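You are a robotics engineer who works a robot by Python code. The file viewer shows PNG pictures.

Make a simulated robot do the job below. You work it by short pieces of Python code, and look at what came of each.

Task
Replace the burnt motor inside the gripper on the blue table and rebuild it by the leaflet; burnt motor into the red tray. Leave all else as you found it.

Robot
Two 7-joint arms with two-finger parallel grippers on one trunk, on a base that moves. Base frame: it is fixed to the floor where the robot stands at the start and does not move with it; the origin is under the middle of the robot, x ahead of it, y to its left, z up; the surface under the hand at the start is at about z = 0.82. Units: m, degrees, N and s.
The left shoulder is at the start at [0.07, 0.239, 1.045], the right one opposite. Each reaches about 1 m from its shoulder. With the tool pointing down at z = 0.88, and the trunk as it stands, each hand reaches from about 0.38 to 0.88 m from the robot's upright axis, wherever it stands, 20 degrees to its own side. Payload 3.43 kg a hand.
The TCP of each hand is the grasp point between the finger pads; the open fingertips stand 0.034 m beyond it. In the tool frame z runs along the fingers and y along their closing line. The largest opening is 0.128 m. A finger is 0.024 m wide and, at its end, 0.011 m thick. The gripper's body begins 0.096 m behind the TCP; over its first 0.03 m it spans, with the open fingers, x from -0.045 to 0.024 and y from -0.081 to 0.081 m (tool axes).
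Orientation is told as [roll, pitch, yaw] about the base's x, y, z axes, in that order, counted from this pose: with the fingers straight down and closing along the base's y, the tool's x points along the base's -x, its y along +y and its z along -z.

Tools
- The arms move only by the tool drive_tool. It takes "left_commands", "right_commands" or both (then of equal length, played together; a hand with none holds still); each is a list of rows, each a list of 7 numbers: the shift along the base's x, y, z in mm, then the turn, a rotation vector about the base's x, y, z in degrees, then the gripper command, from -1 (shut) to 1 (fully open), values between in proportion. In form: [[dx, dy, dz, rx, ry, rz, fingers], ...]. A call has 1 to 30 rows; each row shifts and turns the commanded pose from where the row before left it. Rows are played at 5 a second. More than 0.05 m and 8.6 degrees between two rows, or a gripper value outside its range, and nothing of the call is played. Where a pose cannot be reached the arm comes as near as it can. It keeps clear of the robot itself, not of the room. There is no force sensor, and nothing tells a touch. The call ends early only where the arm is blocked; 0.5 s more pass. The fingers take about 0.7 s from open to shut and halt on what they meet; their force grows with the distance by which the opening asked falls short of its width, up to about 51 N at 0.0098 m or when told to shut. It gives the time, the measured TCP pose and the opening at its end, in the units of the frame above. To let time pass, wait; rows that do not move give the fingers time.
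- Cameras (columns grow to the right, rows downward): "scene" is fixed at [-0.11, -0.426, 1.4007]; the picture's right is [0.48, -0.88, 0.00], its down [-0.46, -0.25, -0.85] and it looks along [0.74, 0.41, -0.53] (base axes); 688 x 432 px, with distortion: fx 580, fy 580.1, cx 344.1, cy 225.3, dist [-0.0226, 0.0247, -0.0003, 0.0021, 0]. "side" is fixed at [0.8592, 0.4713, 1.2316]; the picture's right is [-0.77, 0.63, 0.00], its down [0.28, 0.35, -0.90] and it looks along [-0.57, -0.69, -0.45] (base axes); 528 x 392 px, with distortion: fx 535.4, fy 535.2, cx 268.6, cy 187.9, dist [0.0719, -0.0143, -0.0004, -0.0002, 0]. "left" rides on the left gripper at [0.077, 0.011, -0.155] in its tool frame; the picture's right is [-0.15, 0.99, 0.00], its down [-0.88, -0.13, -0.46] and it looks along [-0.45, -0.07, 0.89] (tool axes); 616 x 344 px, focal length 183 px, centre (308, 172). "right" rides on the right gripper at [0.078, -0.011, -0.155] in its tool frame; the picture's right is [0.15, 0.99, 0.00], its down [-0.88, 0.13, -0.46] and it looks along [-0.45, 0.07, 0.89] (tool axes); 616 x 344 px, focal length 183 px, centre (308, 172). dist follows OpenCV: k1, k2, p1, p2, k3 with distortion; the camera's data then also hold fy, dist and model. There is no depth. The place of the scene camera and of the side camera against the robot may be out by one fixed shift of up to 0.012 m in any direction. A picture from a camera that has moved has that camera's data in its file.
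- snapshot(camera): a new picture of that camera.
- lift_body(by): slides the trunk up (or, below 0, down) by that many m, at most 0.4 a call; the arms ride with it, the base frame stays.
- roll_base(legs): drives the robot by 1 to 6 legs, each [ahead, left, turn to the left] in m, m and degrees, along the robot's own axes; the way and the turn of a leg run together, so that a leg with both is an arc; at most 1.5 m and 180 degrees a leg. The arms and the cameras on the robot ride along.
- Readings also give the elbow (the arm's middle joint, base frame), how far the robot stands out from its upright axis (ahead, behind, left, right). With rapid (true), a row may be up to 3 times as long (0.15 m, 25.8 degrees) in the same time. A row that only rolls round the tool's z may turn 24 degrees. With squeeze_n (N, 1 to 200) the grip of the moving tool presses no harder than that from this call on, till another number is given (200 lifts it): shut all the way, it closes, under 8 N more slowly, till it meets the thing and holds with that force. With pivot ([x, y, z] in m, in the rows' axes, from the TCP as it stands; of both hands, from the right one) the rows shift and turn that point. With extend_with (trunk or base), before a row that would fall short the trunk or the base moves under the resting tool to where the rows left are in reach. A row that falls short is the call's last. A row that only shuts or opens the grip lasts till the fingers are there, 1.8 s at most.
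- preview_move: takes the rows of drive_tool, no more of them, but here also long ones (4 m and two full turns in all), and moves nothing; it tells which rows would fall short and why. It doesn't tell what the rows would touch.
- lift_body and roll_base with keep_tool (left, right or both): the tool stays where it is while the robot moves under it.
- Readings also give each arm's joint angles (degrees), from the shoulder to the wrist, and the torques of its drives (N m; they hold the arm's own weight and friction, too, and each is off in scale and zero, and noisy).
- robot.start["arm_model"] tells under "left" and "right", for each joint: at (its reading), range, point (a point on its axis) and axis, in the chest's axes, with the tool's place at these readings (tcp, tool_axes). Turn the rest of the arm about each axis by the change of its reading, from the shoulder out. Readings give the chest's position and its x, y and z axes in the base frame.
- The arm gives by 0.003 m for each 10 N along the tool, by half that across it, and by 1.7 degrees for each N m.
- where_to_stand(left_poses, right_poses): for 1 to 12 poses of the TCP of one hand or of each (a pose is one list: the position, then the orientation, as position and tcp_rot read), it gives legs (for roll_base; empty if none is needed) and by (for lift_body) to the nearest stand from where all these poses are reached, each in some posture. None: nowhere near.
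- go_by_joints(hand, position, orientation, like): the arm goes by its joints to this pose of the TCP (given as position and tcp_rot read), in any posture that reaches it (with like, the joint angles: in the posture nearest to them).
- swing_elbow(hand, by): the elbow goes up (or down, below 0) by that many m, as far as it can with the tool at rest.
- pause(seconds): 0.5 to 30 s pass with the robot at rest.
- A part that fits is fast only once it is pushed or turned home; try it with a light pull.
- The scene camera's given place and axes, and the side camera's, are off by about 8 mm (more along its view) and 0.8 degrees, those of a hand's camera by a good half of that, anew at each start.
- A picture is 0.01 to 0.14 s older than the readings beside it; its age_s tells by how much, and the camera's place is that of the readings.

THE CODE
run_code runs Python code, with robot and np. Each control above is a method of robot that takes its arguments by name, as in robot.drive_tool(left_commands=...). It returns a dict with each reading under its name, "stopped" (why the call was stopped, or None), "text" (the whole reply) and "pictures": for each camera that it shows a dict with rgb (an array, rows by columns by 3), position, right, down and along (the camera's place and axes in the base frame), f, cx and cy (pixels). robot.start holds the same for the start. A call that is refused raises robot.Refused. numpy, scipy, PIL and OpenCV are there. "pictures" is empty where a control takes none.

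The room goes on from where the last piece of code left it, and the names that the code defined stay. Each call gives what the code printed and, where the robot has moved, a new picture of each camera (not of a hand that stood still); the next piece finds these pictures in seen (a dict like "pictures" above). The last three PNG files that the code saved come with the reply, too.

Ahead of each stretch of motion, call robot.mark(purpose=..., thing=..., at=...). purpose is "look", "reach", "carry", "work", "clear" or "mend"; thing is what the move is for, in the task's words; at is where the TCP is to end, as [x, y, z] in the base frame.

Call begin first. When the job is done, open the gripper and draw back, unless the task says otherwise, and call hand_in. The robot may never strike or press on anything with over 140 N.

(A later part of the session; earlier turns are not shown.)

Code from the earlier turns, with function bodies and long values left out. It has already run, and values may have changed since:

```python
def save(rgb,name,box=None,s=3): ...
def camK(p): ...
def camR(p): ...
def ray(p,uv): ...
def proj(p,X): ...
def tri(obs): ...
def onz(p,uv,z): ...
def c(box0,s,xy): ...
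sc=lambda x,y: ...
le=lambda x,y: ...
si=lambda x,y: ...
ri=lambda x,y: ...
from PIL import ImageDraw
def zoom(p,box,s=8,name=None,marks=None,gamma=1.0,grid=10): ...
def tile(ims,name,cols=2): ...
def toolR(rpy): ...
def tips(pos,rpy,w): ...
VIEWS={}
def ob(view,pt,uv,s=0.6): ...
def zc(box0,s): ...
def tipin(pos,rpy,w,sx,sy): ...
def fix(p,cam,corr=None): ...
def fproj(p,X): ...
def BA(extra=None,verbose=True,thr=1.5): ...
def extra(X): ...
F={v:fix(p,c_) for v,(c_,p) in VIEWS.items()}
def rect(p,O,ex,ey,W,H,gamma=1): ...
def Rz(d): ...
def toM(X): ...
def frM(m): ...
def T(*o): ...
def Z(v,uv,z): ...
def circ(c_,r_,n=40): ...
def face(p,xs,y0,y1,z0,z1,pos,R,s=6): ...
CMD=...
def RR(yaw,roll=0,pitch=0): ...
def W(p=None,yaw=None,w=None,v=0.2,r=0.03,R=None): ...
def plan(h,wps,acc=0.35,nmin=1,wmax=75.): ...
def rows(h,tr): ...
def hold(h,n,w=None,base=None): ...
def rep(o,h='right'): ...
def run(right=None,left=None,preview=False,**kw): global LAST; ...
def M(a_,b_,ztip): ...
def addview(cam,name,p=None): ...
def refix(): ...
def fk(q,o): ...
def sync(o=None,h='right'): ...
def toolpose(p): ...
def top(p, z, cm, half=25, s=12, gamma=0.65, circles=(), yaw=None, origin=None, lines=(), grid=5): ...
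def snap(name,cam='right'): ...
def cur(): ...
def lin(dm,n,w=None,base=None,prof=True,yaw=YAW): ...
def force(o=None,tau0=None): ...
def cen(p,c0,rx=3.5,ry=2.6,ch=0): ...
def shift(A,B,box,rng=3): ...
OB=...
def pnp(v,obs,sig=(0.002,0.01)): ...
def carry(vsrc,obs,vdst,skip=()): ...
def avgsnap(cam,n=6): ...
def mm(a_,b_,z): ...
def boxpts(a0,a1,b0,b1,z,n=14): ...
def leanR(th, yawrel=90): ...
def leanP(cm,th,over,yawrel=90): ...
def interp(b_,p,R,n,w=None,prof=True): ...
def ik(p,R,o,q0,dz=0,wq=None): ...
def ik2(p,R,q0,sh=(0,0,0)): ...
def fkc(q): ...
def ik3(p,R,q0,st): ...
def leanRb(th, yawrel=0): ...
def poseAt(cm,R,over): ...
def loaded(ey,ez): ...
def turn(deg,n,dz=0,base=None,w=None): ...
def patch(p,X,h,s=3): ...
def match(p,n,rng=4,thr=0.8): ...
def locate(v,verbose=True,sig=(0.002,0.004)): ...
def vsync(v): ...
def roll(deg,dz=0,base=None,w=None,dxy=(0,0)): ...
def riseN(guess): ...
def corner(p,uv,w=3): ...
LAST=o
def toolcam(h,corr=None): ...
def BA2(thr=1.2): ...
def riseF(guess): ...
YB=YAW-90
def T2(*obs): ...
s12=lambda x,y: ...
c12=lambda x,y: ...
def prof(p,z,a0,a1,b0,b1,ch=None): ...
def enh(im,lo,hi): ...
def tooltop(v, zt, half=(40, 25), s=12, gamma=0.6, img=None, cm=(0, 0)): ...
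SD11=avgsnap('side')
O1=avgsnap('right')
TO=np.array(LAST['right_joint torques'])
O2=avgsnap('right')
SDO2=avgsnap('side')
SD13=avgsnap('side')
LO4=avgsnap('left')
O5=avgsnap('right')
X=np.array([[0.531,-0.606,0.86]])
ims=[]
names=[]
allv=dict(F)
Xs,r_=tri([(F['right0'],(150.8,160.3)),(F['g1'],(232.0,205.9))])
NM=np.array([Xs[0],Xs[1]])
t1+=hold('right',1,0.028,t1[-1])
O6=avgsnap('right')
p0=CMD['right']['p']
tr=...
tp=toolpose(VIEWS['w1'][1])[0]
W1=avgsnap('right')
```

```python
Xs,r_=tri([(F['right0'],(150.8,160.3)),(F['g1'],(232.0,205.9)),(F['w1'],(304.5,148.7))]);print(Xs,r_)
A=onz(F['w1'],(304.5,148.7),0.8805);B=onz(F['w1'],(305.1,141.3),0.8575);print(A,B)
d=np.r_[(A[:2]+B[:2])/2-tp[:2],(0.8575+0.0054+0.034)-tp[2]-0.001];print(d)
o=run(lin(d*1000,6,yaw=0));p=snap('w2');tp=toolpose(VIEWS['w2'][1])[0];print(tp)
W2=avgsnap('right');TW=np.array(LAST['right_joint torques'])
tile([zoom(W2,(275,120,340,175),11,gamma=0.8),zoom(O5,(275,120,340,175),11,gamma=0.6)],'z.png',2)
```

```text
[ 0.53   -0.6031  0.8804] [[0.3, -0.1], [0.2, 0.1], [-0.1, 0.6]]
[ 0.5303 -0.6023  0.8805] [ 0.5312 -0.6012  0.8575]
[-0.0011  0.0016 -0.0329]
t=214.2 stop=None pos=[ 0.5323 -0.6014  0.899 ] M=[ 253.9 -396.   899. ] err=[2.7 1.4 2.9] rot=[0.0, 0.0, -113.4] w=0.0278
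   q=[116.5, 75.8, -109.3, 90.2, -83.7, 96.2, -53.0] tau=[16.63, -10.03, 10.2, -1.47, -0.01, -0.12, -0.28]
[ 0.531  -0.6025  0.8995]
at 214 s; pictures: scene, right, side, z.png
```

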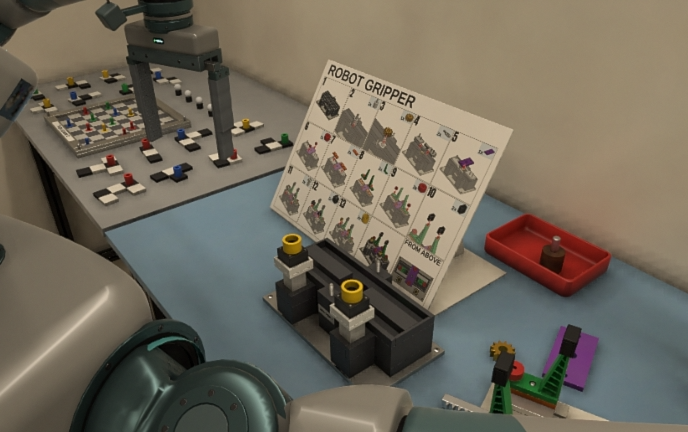

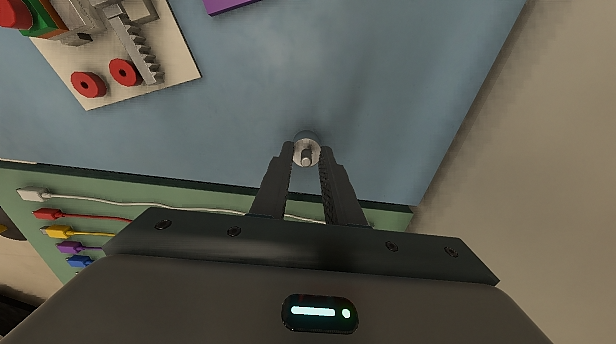

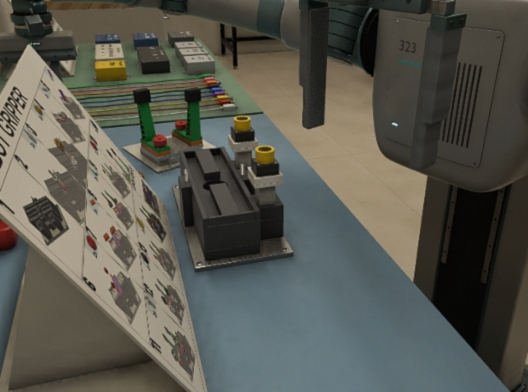

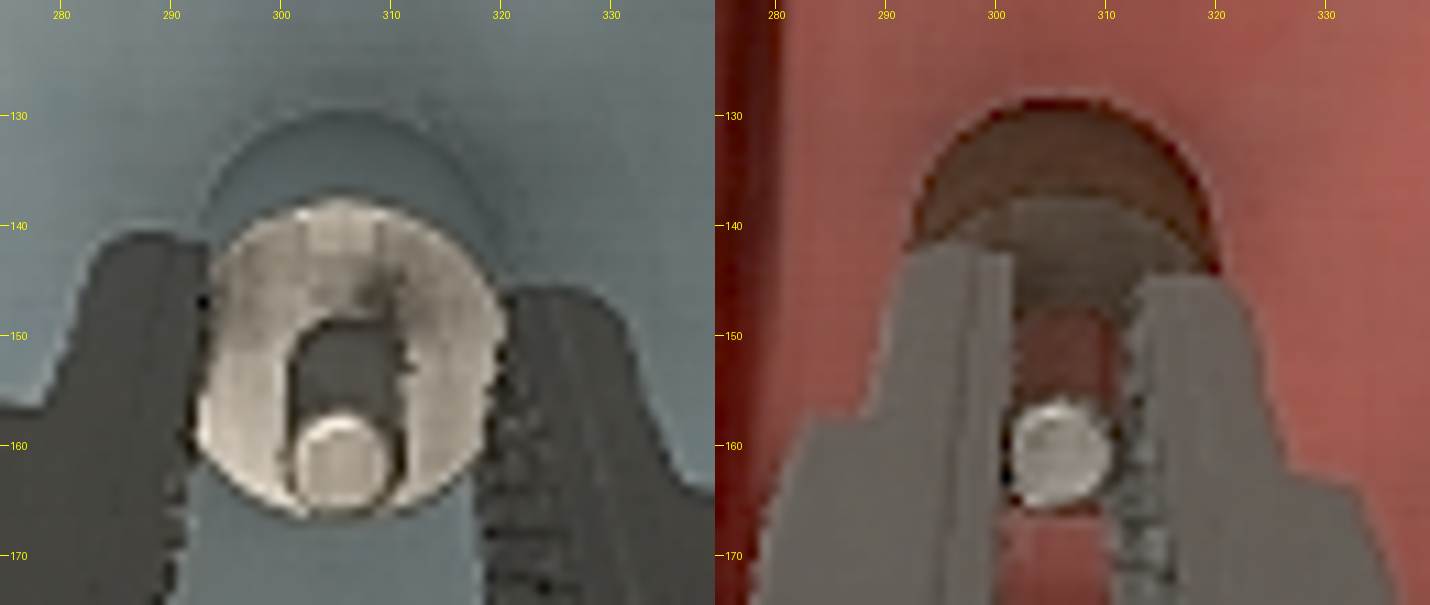

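```python
o=run(hold('right',1,0.0));p=snap('w3');W3=avgsnap('right')
robot.mark(purpose='carry',thing='new motor: into its seat in the housing',at=M(0.7,0.9,885).tolist())
p0=CMD['right']['p']
tr=plan('right',[W([p0[0],p0[1],0.965],YB,v=0.15,r=0.045),W([0.525,-0.35,1.003],YB,v=0.25,r=0.06),W(M(15,-45,968),YB,v=0.22,r=0.03),W(M(0.7,0.9,968),YB,v=0.12,r=0.018),W(M(0.7,0.9,941),YB,v=0.06)])
print(run(tr,preview=True))
for t in tr: print(t['p'].round(3),(toM(t['p'])*1000-[0,0,34]).round(1))
zoom(W3,(275,120,340,175),11,'z.png',gamma=0.8)
```

```text
t=214.8 stop=None pos=[ 0.5326 -0.6009  0.8985] M=[ 254.  -395.4  898.5] err=[3.  1.9 2.4] rot=[0.1, 0.0, -113.4] w=0.011
   q=[116.4, 75.7, -109.3, 90.3, -83.8, 96.1, -52.8] tau=[17.0, -9.44, 9.92, -0.46, 0.28, -0.05, -0.18]
every row is in reach
[ 0.53  -0.603  0.902] [ 252.  -398.4  868.4]
[ 0.53  -0.603  0.921] [ 252.  -398.4  887.5]
[ 0.529 -0.598  0.945] [ 250.  -394.   911.5]
[ 0.529 -0.583  0.963] [ 244.  -380.6  928.8]
[ 0.529 -0.548  0.973] [ 229.5 -348.6  939.2]
[ 0.528 -0.501  0.98 ] [ 210.1 -305.7  946.3]
[ 0.527 -0.454  0.987] [ 190.7 -262.8  953.4]
[ 0.526 -0.407  0.994] [ 171.3 -219.9  960.4]
[ 0.521 -0.361  1.   ] [ 148.7 -179.6  965.9]
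[ 0.511 -0.321  1.002] [ 123.3 -147.   968.3]
[ 0.495 -0.283  1.003] [  93.7 -117.8  968.6]
[ 0.478 -0.244  1.002] [ 62.9 -89.4 968.4]
[ 0.462 -0.208  1.002] [ 33.8 -62.4 968.1]
[ 0.454 -0.182  1.002] [ 16.4 -41.3 968. ]
[ 0.454 -0.159  1.002] [  7.5 -20.8 968. ]
[ 0.456 -0.143  0.999] [  2.4  -4.7 964.7]
[ 0.457 -0.138  0.992] [  1.   -0.1 957.6]
[ 0.457 -0.137  0.981] [  0.7   0.9 947.3]
[ 0.457 -0.137  0.975] [  0.7   0.9 941. ]
at 215 s; pictures: scene, right, side, z.png
```

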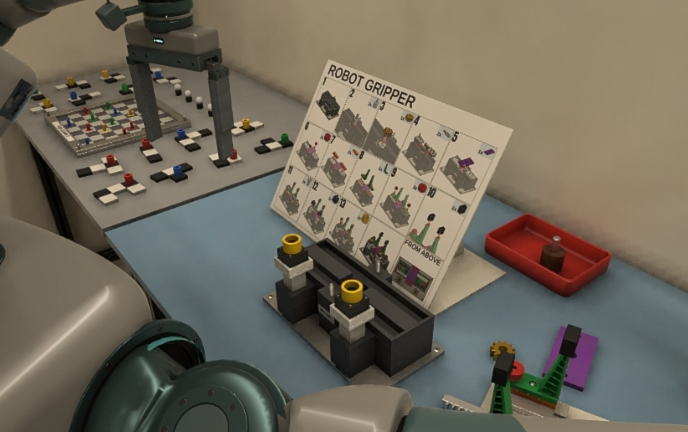

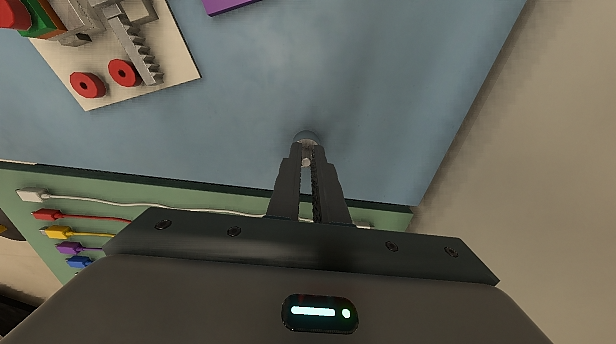

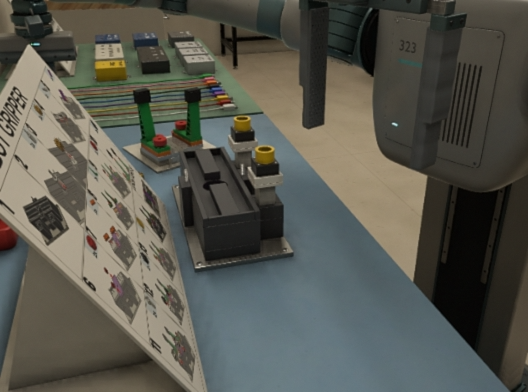

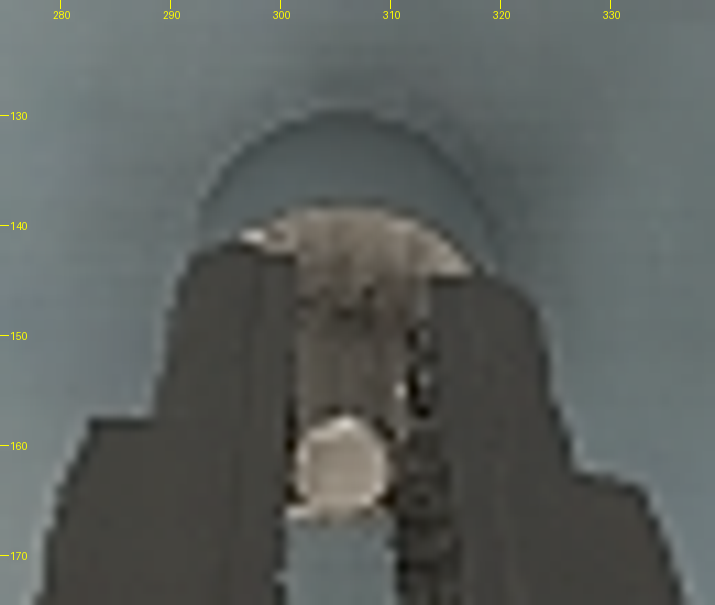

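```python
o=run(tr);p=snap('w4');print(toM(toolpose(VIEWS['w4'][1])[0])*1000-[0,0,34])
r=locate('w4');print(OB.get('w4'));TW4=np.array(LAST['right_joint torques'])
W4=avgsnap('right');SDW4=avgsnap('side');LW4=avgsnap('left')
print('in hand',shift(W3,W4,(299,155,312,168)))
tile([zoom(W4,(265,105,355,175),9,gamma=0.5),zoom(SDW4,(170,130,260,200),9,gamma=0.55),zoom(LW4,(115,105,205,175),9,gamma=0.55)],'z.png',2)
```

```text
t=219.9 stop=None pos=[ 0.4568 -0.1365  0.977 ] M=[  0.7   1.2 977. ] err=[0.1 0.3 2. ] rot=[0.0, 0.0, -113.4] w=0.011
   q=[123.6, 35.9, -102.1, 122.7, -62.9, 82.9, 15.5] tau=[22.93, -2.33, 9.07, -4.02, 0.05, 0.04, -0.25]
[  0.6753   0.3654 943.5726]
w4 tips [  0.5   1.5 944. ] rpy [  -0.16    0.06 -113.3 ] rms 0.28 11 | minus cmd [-0.2  0.6  3. ]
{'yelL': array([246.9976,  78.8089]), 'yelR': array([248.5999, 203.5985]), 'cR3': array([242.3876, 186.3554]), 'cR4': array([262.4382, 188.9498]), 'cL4': array([239.212,  61.726]), 'cL2': array([264.8742,  95.2528]), 'scNL': array([264.957 ,  31.4936]), 'plNL': array([257.3189,  23.7231]), 'plFL': array([358.7959,  40.8233]), 'cL3': array([265.8284,  66.484 ]), 'studN': array([272.3501, 139.9697])}
in hand [ 0.12 -0.07]
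at 220 s; pictures: scene, right, side, z.png
```

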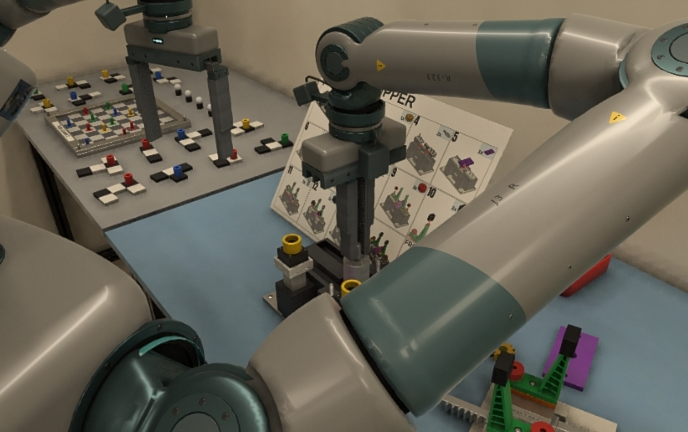

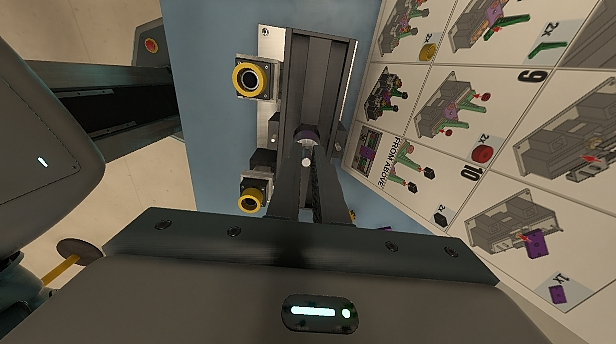

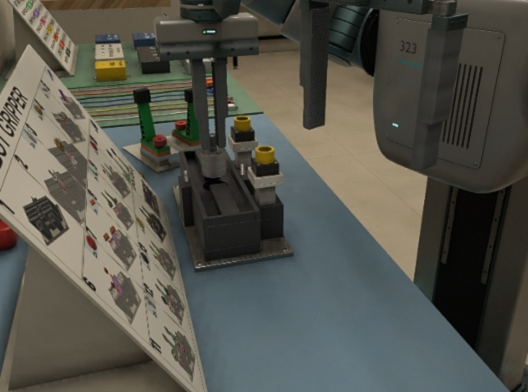

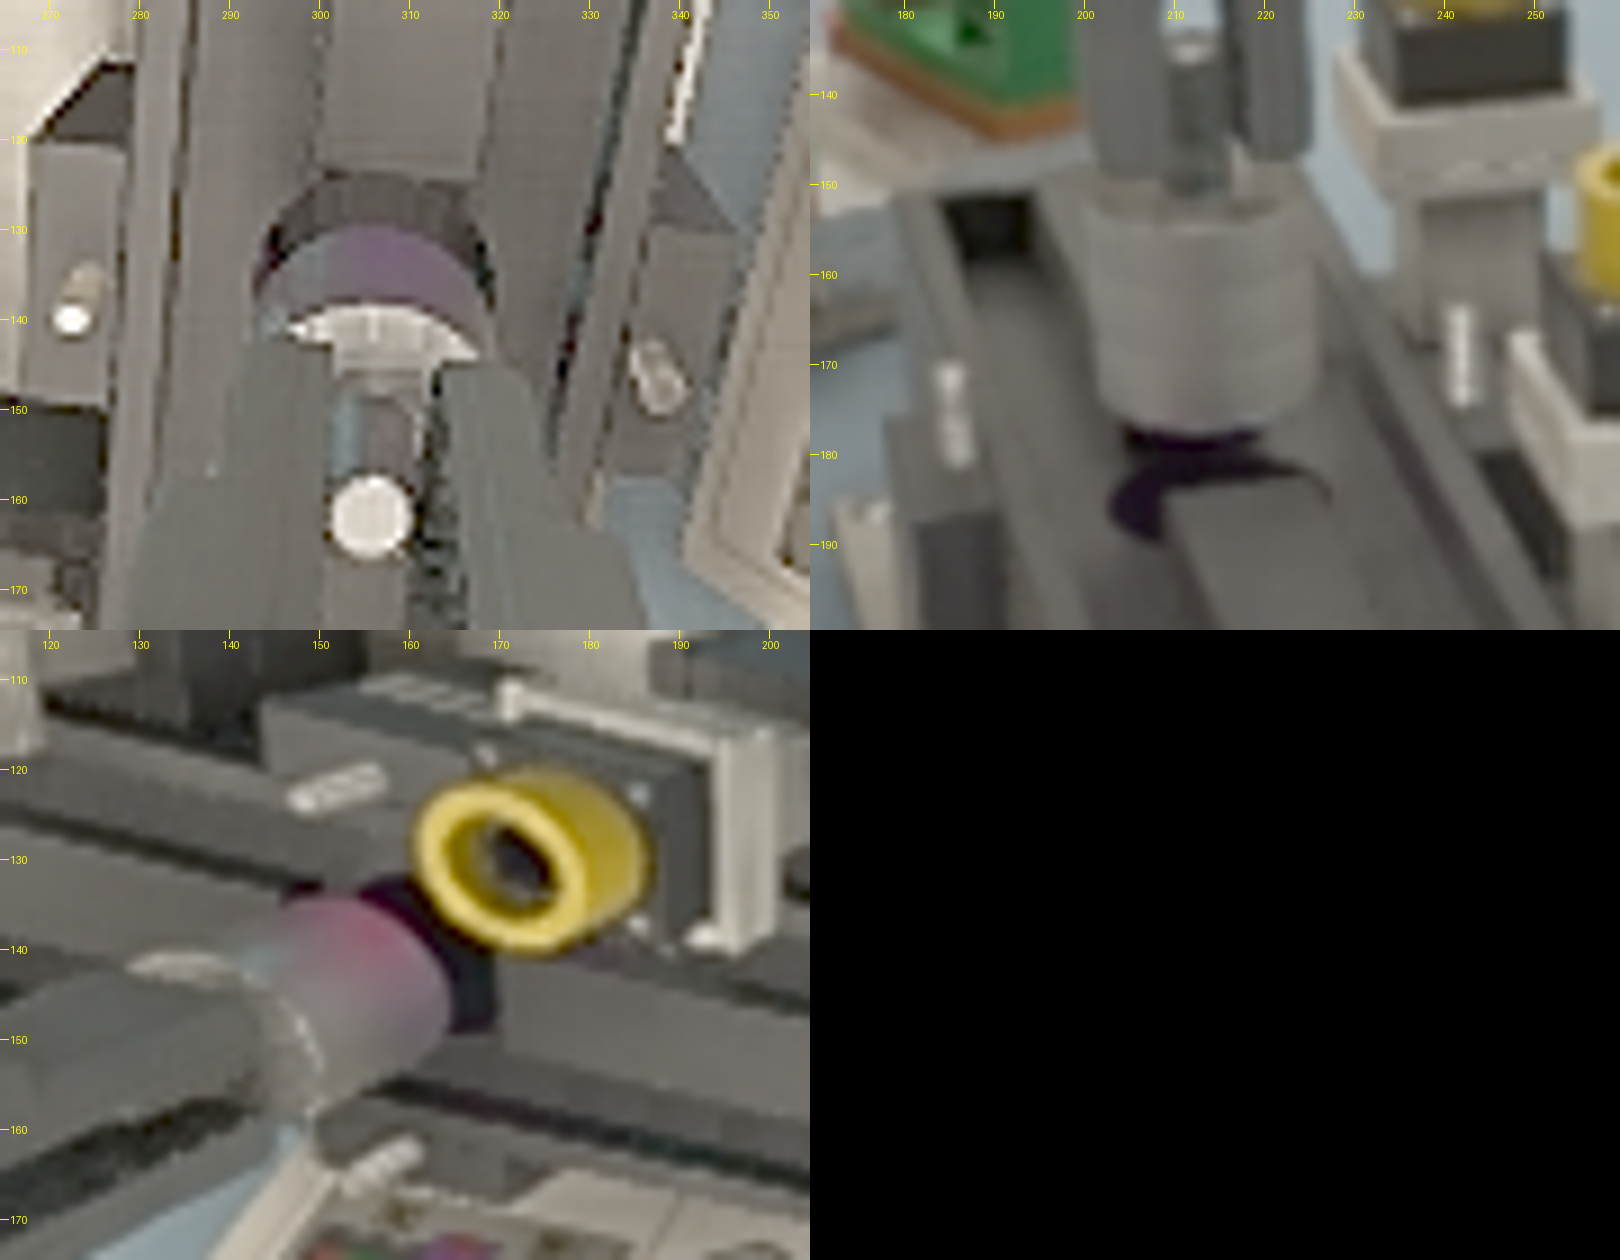

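```python
o=run(lin([0.4,0.4,-23],6));p=snap('w5');print(cur(),force(tau0=TW4))
r=locate('w5')
W5=avgsnap('right');SDW5=avgsnap('side');LW5=avgsnap('left')
print('in hand',shift(W4,W5,(299,155,312,168)))
tile([zoom(W5,(265,105,355,175),9,gamma=0.5),zoom(SDW5,(170,130,260,200),9,gamma=0.55),zoom(LW5,(115,105,205,175),9,gamma=0.55)],'z.png',2)
```

```text
t=221.3 stop=None pos=[ 0.4594 -0.1356  0.9571] M=[  2.7   3.  957.1] err=[2.2 0.9 5.1] rot=[0.0, 0.1, -113.4] w=0.011
   q=[122.1, 35.8, -103.9, 123.8, -65.3, 80.7, 16.2] tau=[19.99, -1.9, 6.47, -3.1, -0.37, 0.29, -0.23]
[  1.1   1.3 918. ] [ 2.  -0.6 -8. ]
w5 tips [  1.7   2.3 923.6] rpy [  -0.15    0.25 -113.21] rms 0.22 10 | minus cmd [0.6 1.  5.6]
in hand [-0.03  0.  ]
at 221 s; pictures: scene, right, side, z.png
```

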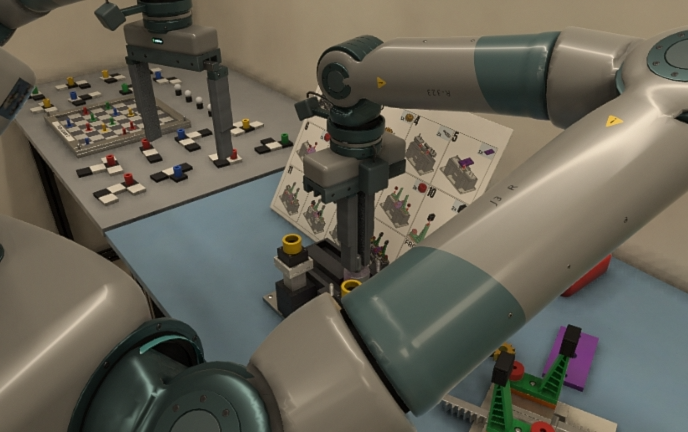

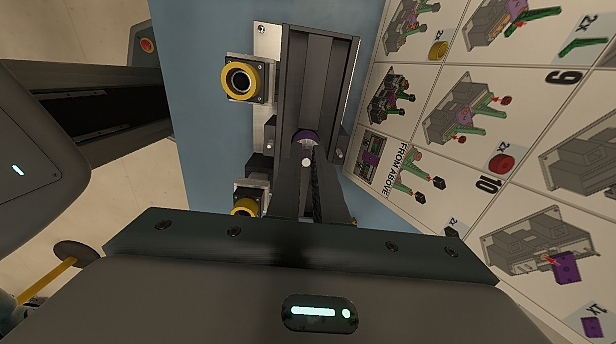

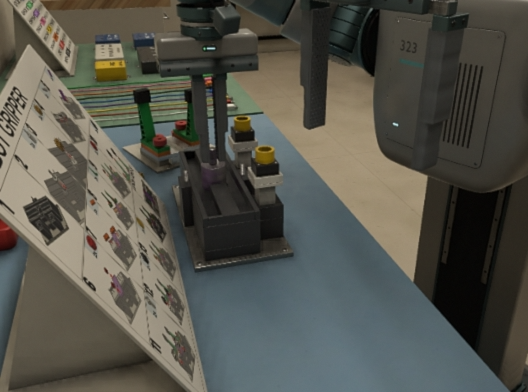

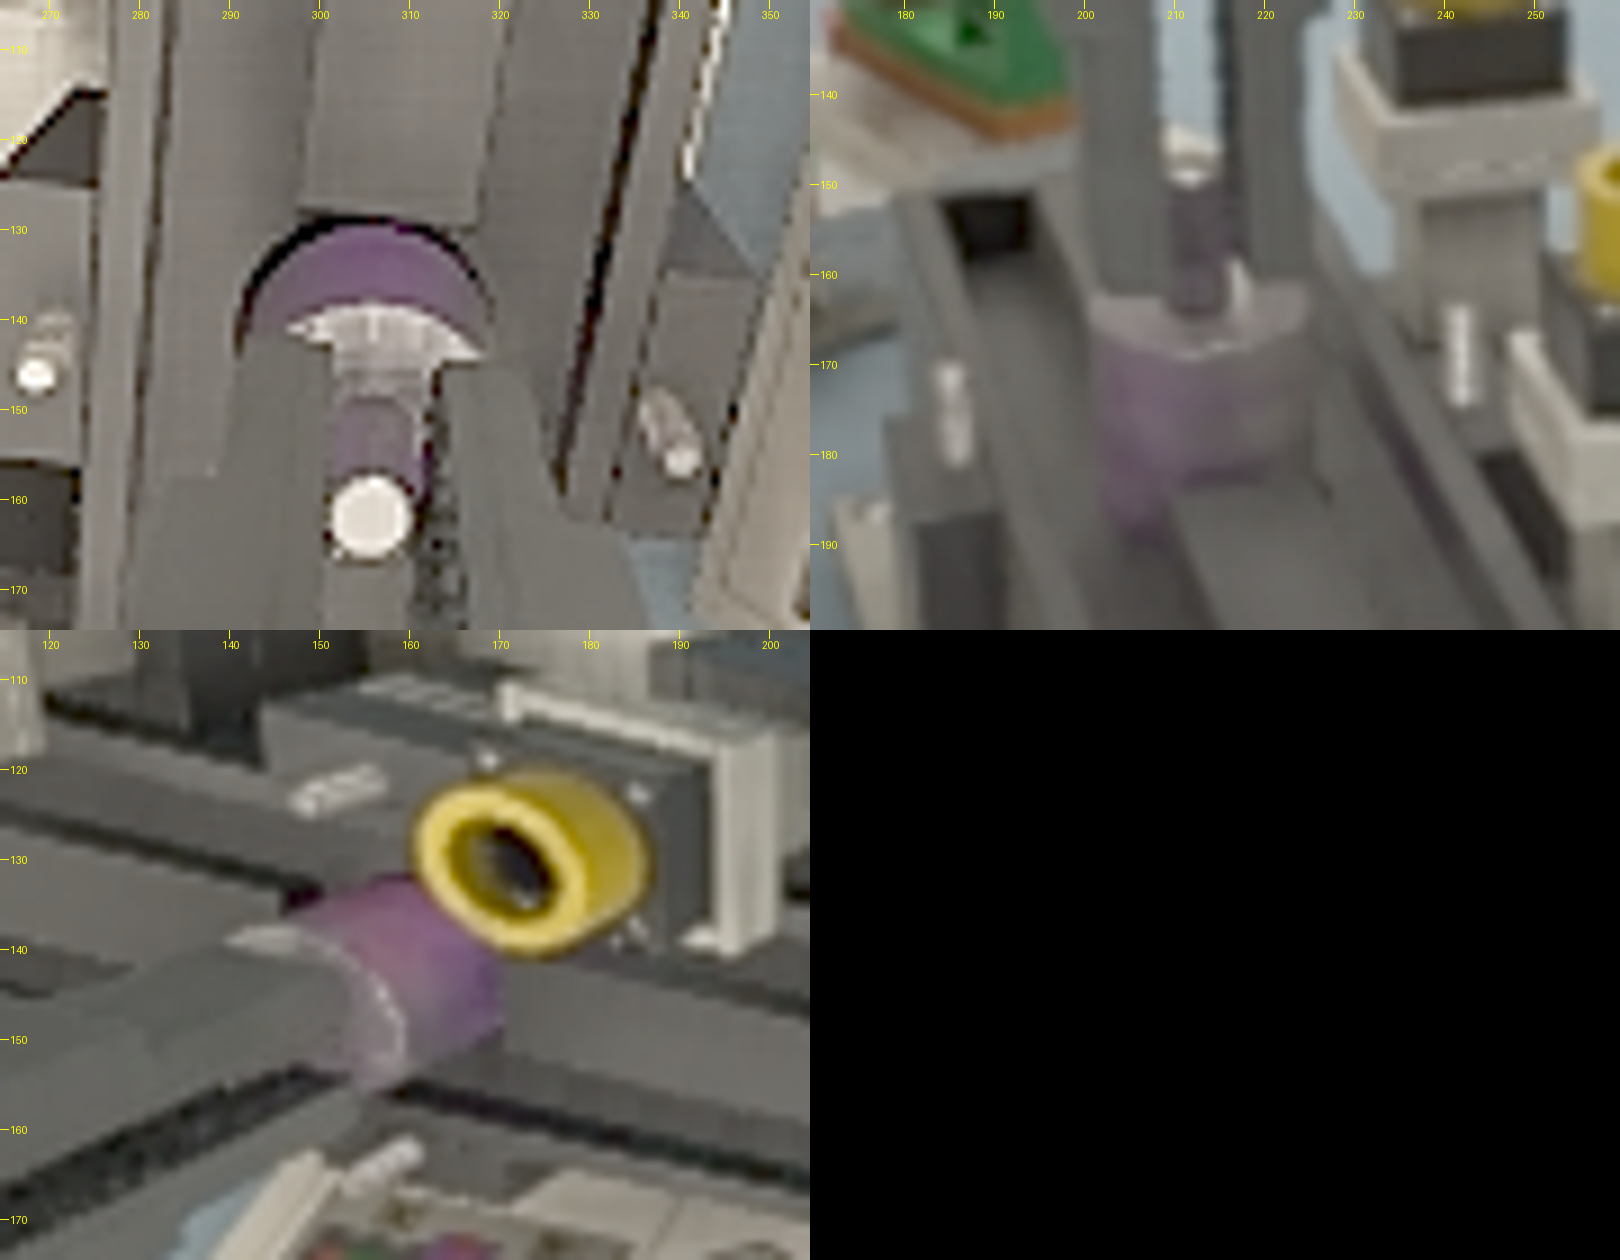

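```python
o=run(lin([-1.4,0.2,0.5],2)+[]);p=snap('w6');print(cur(),force(tau0=TW4))
r=locate('w6')
W6=avgsnap('right');SDW6=avgsnap('side')
print('in hand',shift(W4,W6,(299,155,312,168)),'side',shift(SDW5,SDW6,(198,140,228,172)))
tile([zoom(W6,(275,115,340,160),12,gamma=0.5),zoom(O2,(275,122,340,167),12,gamma=0.5)],'z.png',2)
```

```text
t=221.9 stop=None pos=[ 0.4574 -0.1363  0.9529] M=[  1.2   1.6 952.9] err=[ 1.4 -0.5  0.4] rot=[-0.1, 0.2, -113.4] w=0.011
   q=[121.9, 35.9, -103.9, 124.3, -65.8, 80.3, 16.6] tau=[23.72, -2.69, 8.78, -3.17, 0.32, 0.52, -0.18]
[ -0.3   1.5 918.5] [-0.8 -2.2  1.3]
w6 tips [  1.5   2.4 919.6] rpy [  -0.12    0.43 -113.24] rms 0.26 10 | minus cmd [1.8 0.9 1.1]
in hand [0.01 0.01] side [0.21 1.79]
at 222 s; pictures: scene, right, side, z.png
```

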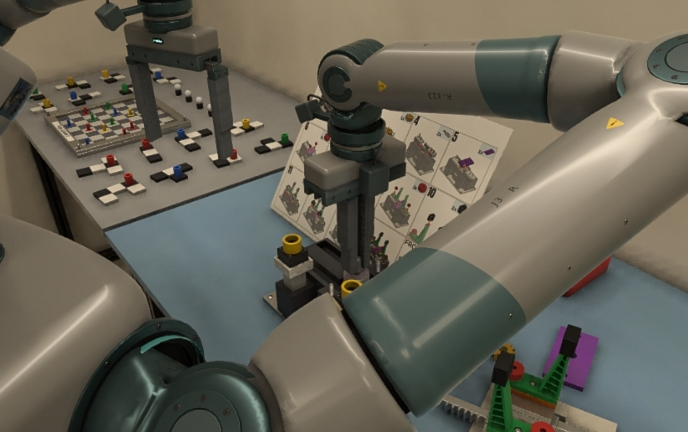

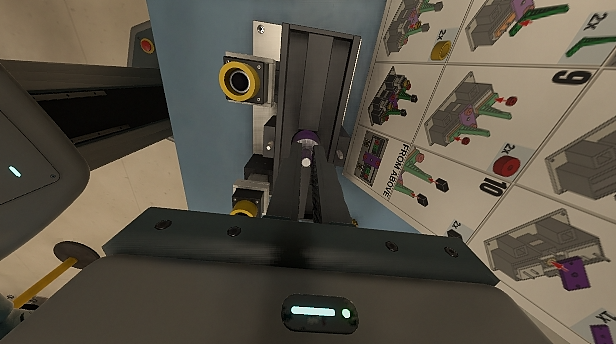

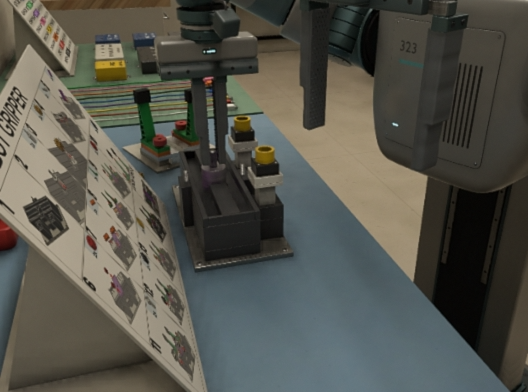

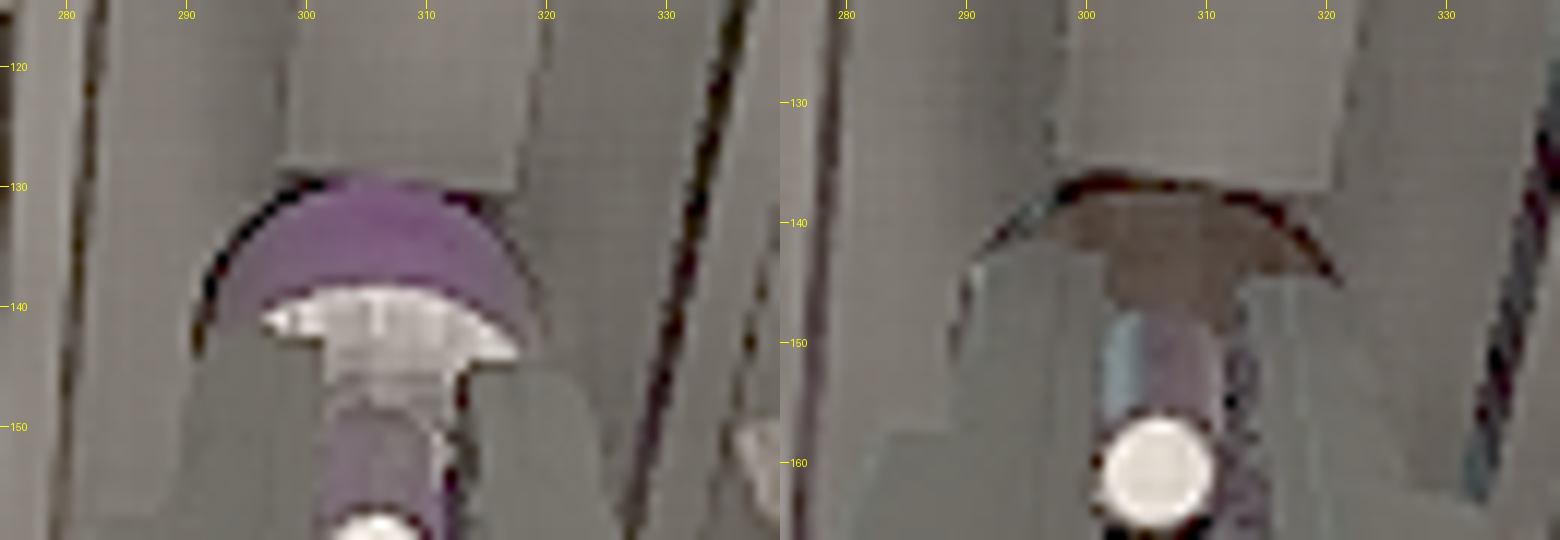

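```python
robot.mark(purpose='work',thing='new motor: press home in its seat',at=M(0.7,1.5,884).tolist())
t1=lin([0.3,0,-33],7);t1+=lin([0,0,-7],3,base=t1[-1])
o=run(t1);p=snap('w7');print(cur(),force(tau0=TO))
r=locate('w7')
W7=avgsnap('right');SDW7=avgsnap('side')
print('in hand',shift(W4,W7,(299,155,312,168)),'side vs burnt seated',shift(SDO2,SDW7,(208,165,220,182)))
tile([zoom(W7,(275,122,340,172),12,gamma=0.5),zoom(O2,(275,122,340,172),12,gamma=0.5),zoom(SDW7,(180,150,245,200),12,gamma=0.55),zoom(SDO2,(180,150,245,200),12,gamma=0.55)],'z.png',2)
```

```text
t=224.2 stop=None pos=[ 0.4571 -0.1342  0.9214] M=[  0.1   3.4 921.4] err=[0.8 1.7 8.9] rot=[0.1, 0.0, -113.4] w=0.011
   q=[118.8, 35.6, -105.4, 126.1, -70.0, 78.2, 18.6] tau=[17.12, -1.88, 3.95, -1.57, -0.02, 0.79, -0.24]
[  0.    1.5 878.5] [  1.1  -3.3 -12.8]
w7 tips [ -0.6   2.7 887.7] rpy [  -0.05    0.21 -113.19] rms 0.39 6 | minus cmd [-0.6  1.2  9.2]
in hand [-0.01 -0.02] side vs burnt seated [ 0.92 -0.42]
at 224 s; pictures: scene, right, side, z.png
```

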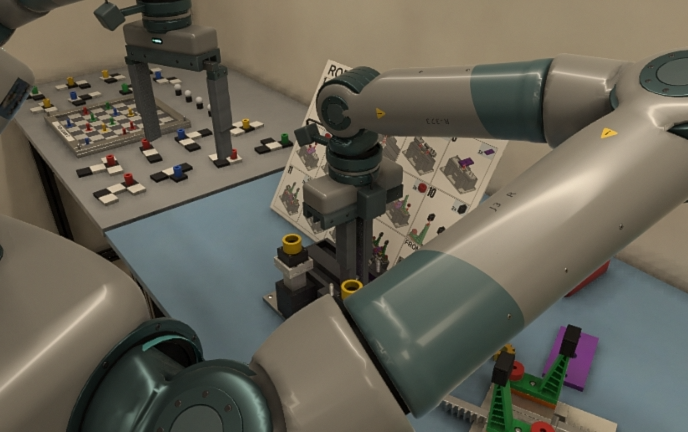

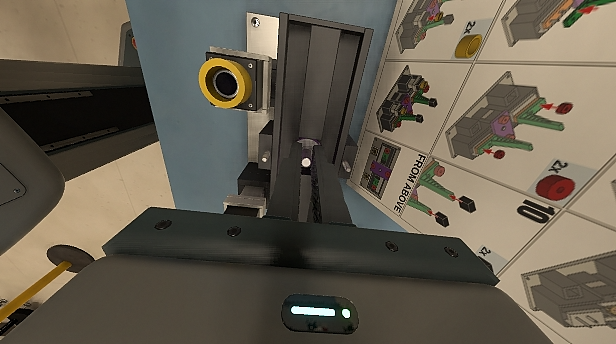

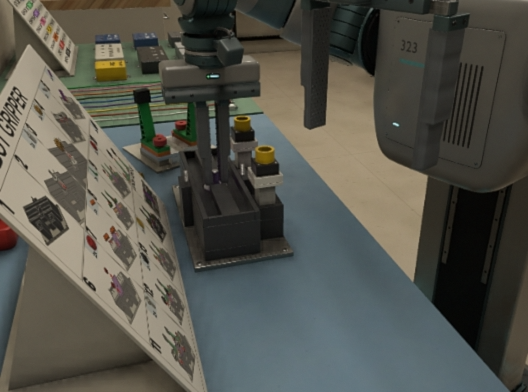

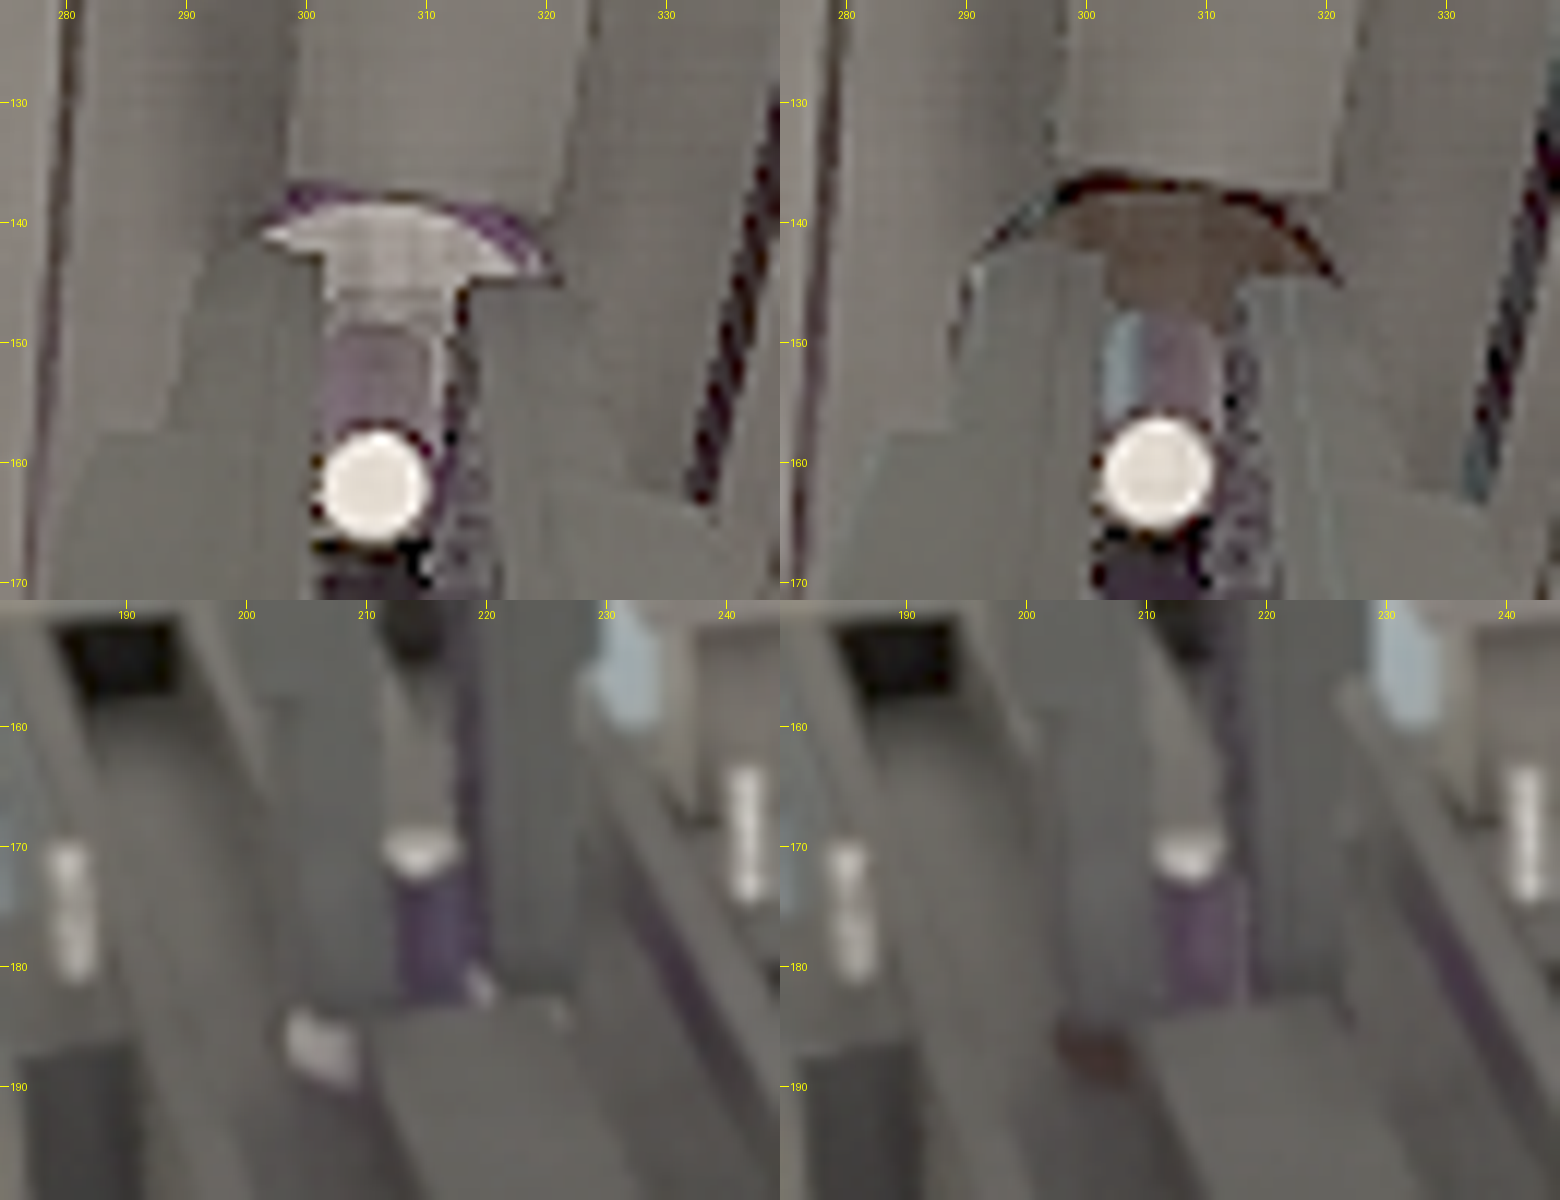

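```python
o=run(lin([0.5,-0.5,-8],3)+hold('right',1,None,lin([0.5,-0.5,-8],1)[-1]));p=snap('w8');print(cur(),force(tau0=TO))
r=locate('w8')
W8=avgsnap('right');SDW8=avgsnap('side')
print('in hand',shift(W7,W8,(299,155,312,168)),'side vs before',shift(SDW7,SDW8,(210,165,220,176)),'hand',shift(SDW7,SDW8,(170,70,255,100)),'vs burnt',shift(SDO2,SDW8,(209,165,219,176)))
tile([zoom(W8,(275,122,340,172),12,gamma=0.5),zoom(W7,(275,122,340,172),12,gamma=0.5),zoom(SDW8,(180,150,245,200),12,gamma=0.55),zoom(SDW7,(180,150,245,200),12,gamma=0.55)],'z.png',2)
```

```text
t=225.2 stop=None pos=[ 0.4583 -0.1342  0.9185] M=[  1.2   3.9 918.5] err=[ 1.7  2.4 14. ] rot=[0.0, 0.0, -113.4] w=0.0111
   q=[118.3, 35.6, -105.5, 125.9, -70.3, 78.2, 18.5] tau=[12.72, -2.05, 0.32, -1.51, -1.19, 0.4, -0.24]
[  0.5   1.  870.5] [  5.3  -0.3 -26.1]
w8 tips [ -0.6   2.7 884.3] rpy [  -0.1     0.24 -113.24] rms 0.4 6 | minus cmd [-1.1  1.7 13.8]
in hand [-0.03  1.19] side vs before [-0.11  0.21] hand [-0.1   2.31] vs burnt [ 0.79 -0.18]
at 225 s; pictures: scene, right, side, z.png
```

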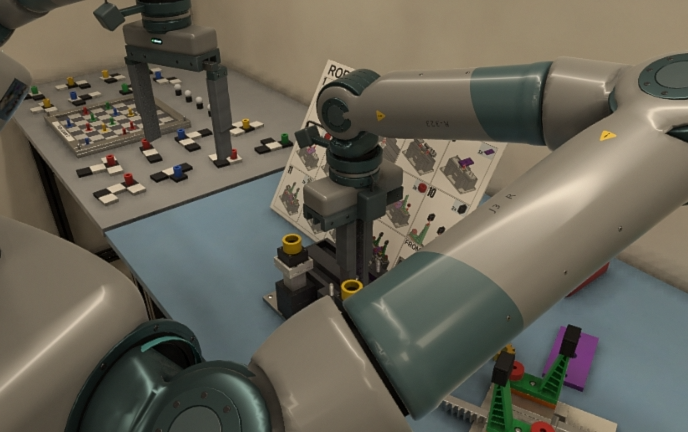

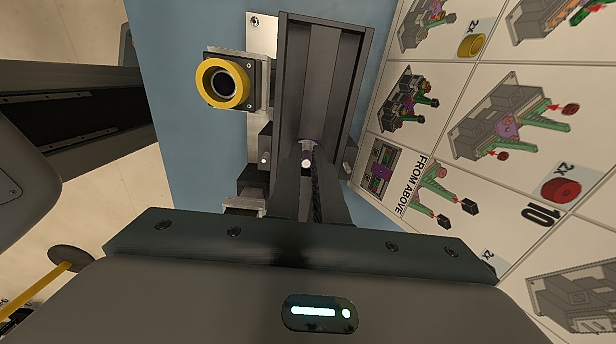

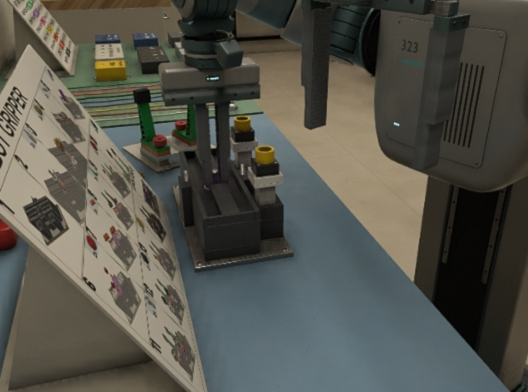

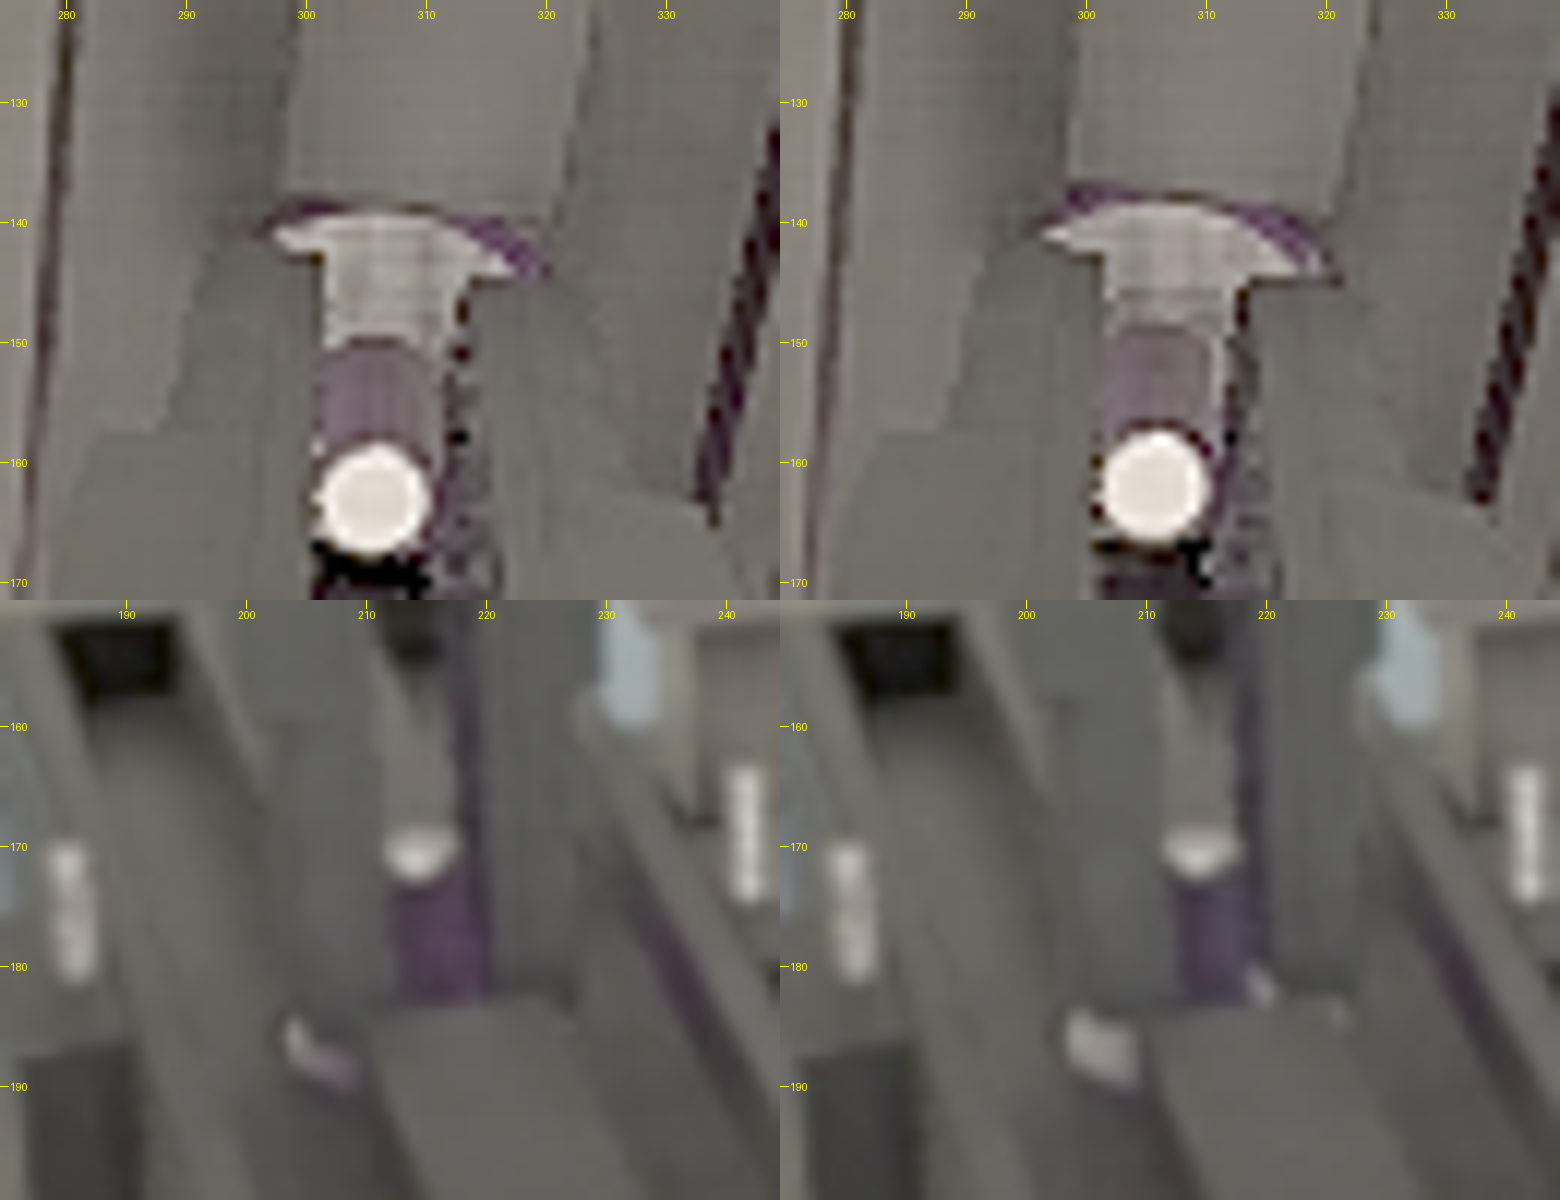

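```python
o=run(lin([0,0.5,16],5));p=snap('w9');print(cur(),force(tau0=TO))
r=locate('w9')
W9=avgsnap('right');SDW9=avgsnap('side')
print('in hand',shift(W8,W9,(299,155,312,169)),'side vs before',shift(SDW8,SDW9,(210,165,220,176)),'hand',shift(SDW8,SDW9,(170,70,255,100)),'vs burnt',shift(SDO2,SDW9,(209,165,219,176)))
```

```text
t=226.6 stop=None pos=[ 0.4581 -0.1353  0.9215] M=[  1.4   2.8 921.5] err=[1.3 0.8 1. ] rot=[-0.4, 0.3, -113.4] w=0.011
   q=[119.3, 35.9, -105.8, 126.0, -69.6, 77.8, 18.1] tau=[24.83, -0.5, 8.56, -2.73, 0.08, 1.36, -0.23]
[  0.5   1.5 886.5] [ 1.2 -6.1  6.2]
w9 tips [  1.3   2.8 886.5] rpy [  -0.36    0.44 -113.06] rms 0.16 5 | minus cmd [ 0.8  1.3 -0. ]
in hand [0.02 0.21] side vs before [-1.19 -1.51] hand [-1.92 -1.86] vs burnt [-0.38 -1.72]
at 227 s; pictures: scene, side
```

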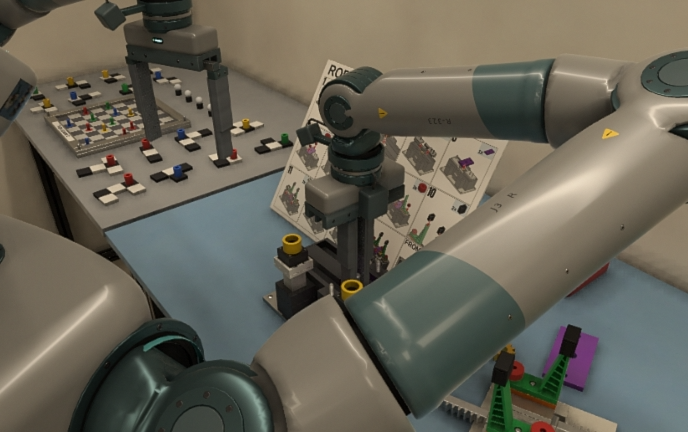

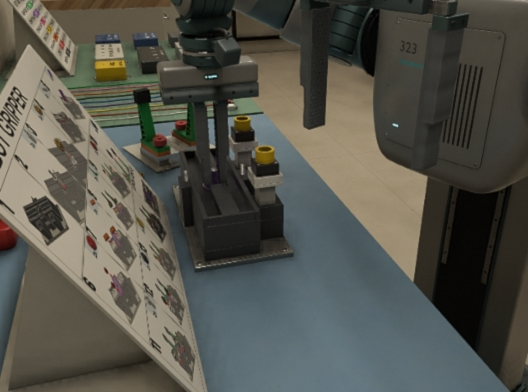

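```python
t1=lin([0,0,-6.5],3)
o=run(t1);print(force(tau0=TO))
t1=lin([0,0,2.5],1,w=0.009);o=run(t1+hold('right',1,0.026,t1[-1]));p=snap('w10');r=locate('w10')
W10=avgsnap('right',10);SDW10=avgsnap('side',12);LW10=avgsnap('left',10)
print('side top vs burnt',shift(SD11,SDW10,(209,166,219,175)),'studs',shift(SD11,SDW10,(237,160,247,178)))
tile([zoom(W10,(275,122,340,172),12,gamma=0.5),zoom(O1,(275,122,340,172),12,gamma=0.5),zoom(SDW10,(180,150,245,200),12,gamma=0.55),zoom(SD11,(180,150,245,200),12,gamma=0.55)],'z.png',2)
```

```text
t=227.6 stop=None pos=[ 0.4583 -0.1348  0.9176] M=[  1.4   3.3 917.6] err=[1.5 1.3 3.6] rot=[0.0, 0.3, -113.4] w=0.011
   q=[119.0, 35.6, -106.0, 126.2, -70.2, 77.8, 18.5] tau=[20.04, -2.47, 6.15, -2.02, 0.32, 0.72, -0.15]
[-0.5 -3.4 -5.2]
t=228.3 stop=None pos=[ 0.459  -0.1364  0.9172] M=[  2.7   2.1 917.2] err=[ 2.2 -0.3  0.7] rot=[0.0, 0.2, -113.4] w=0.0258
   q=[118.9, 35.8, -106.0, 126.3, -70.3, 77.9, 18.5] tau=[23.45, -2.69, 8.91, -3.38, 0.09, -0.03, -0.2]
w10 tips [  1.5   0.7 882.7] rpy [  -0.11    0.2  -113.17] rms 0.25 5 | minus cmd [ 1.  -0.8  0.2]
side top vs burnt [-0.31  0.13] studs [0.07 0.11]
at 228 s; pictures: scene, right, side, z.png
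```

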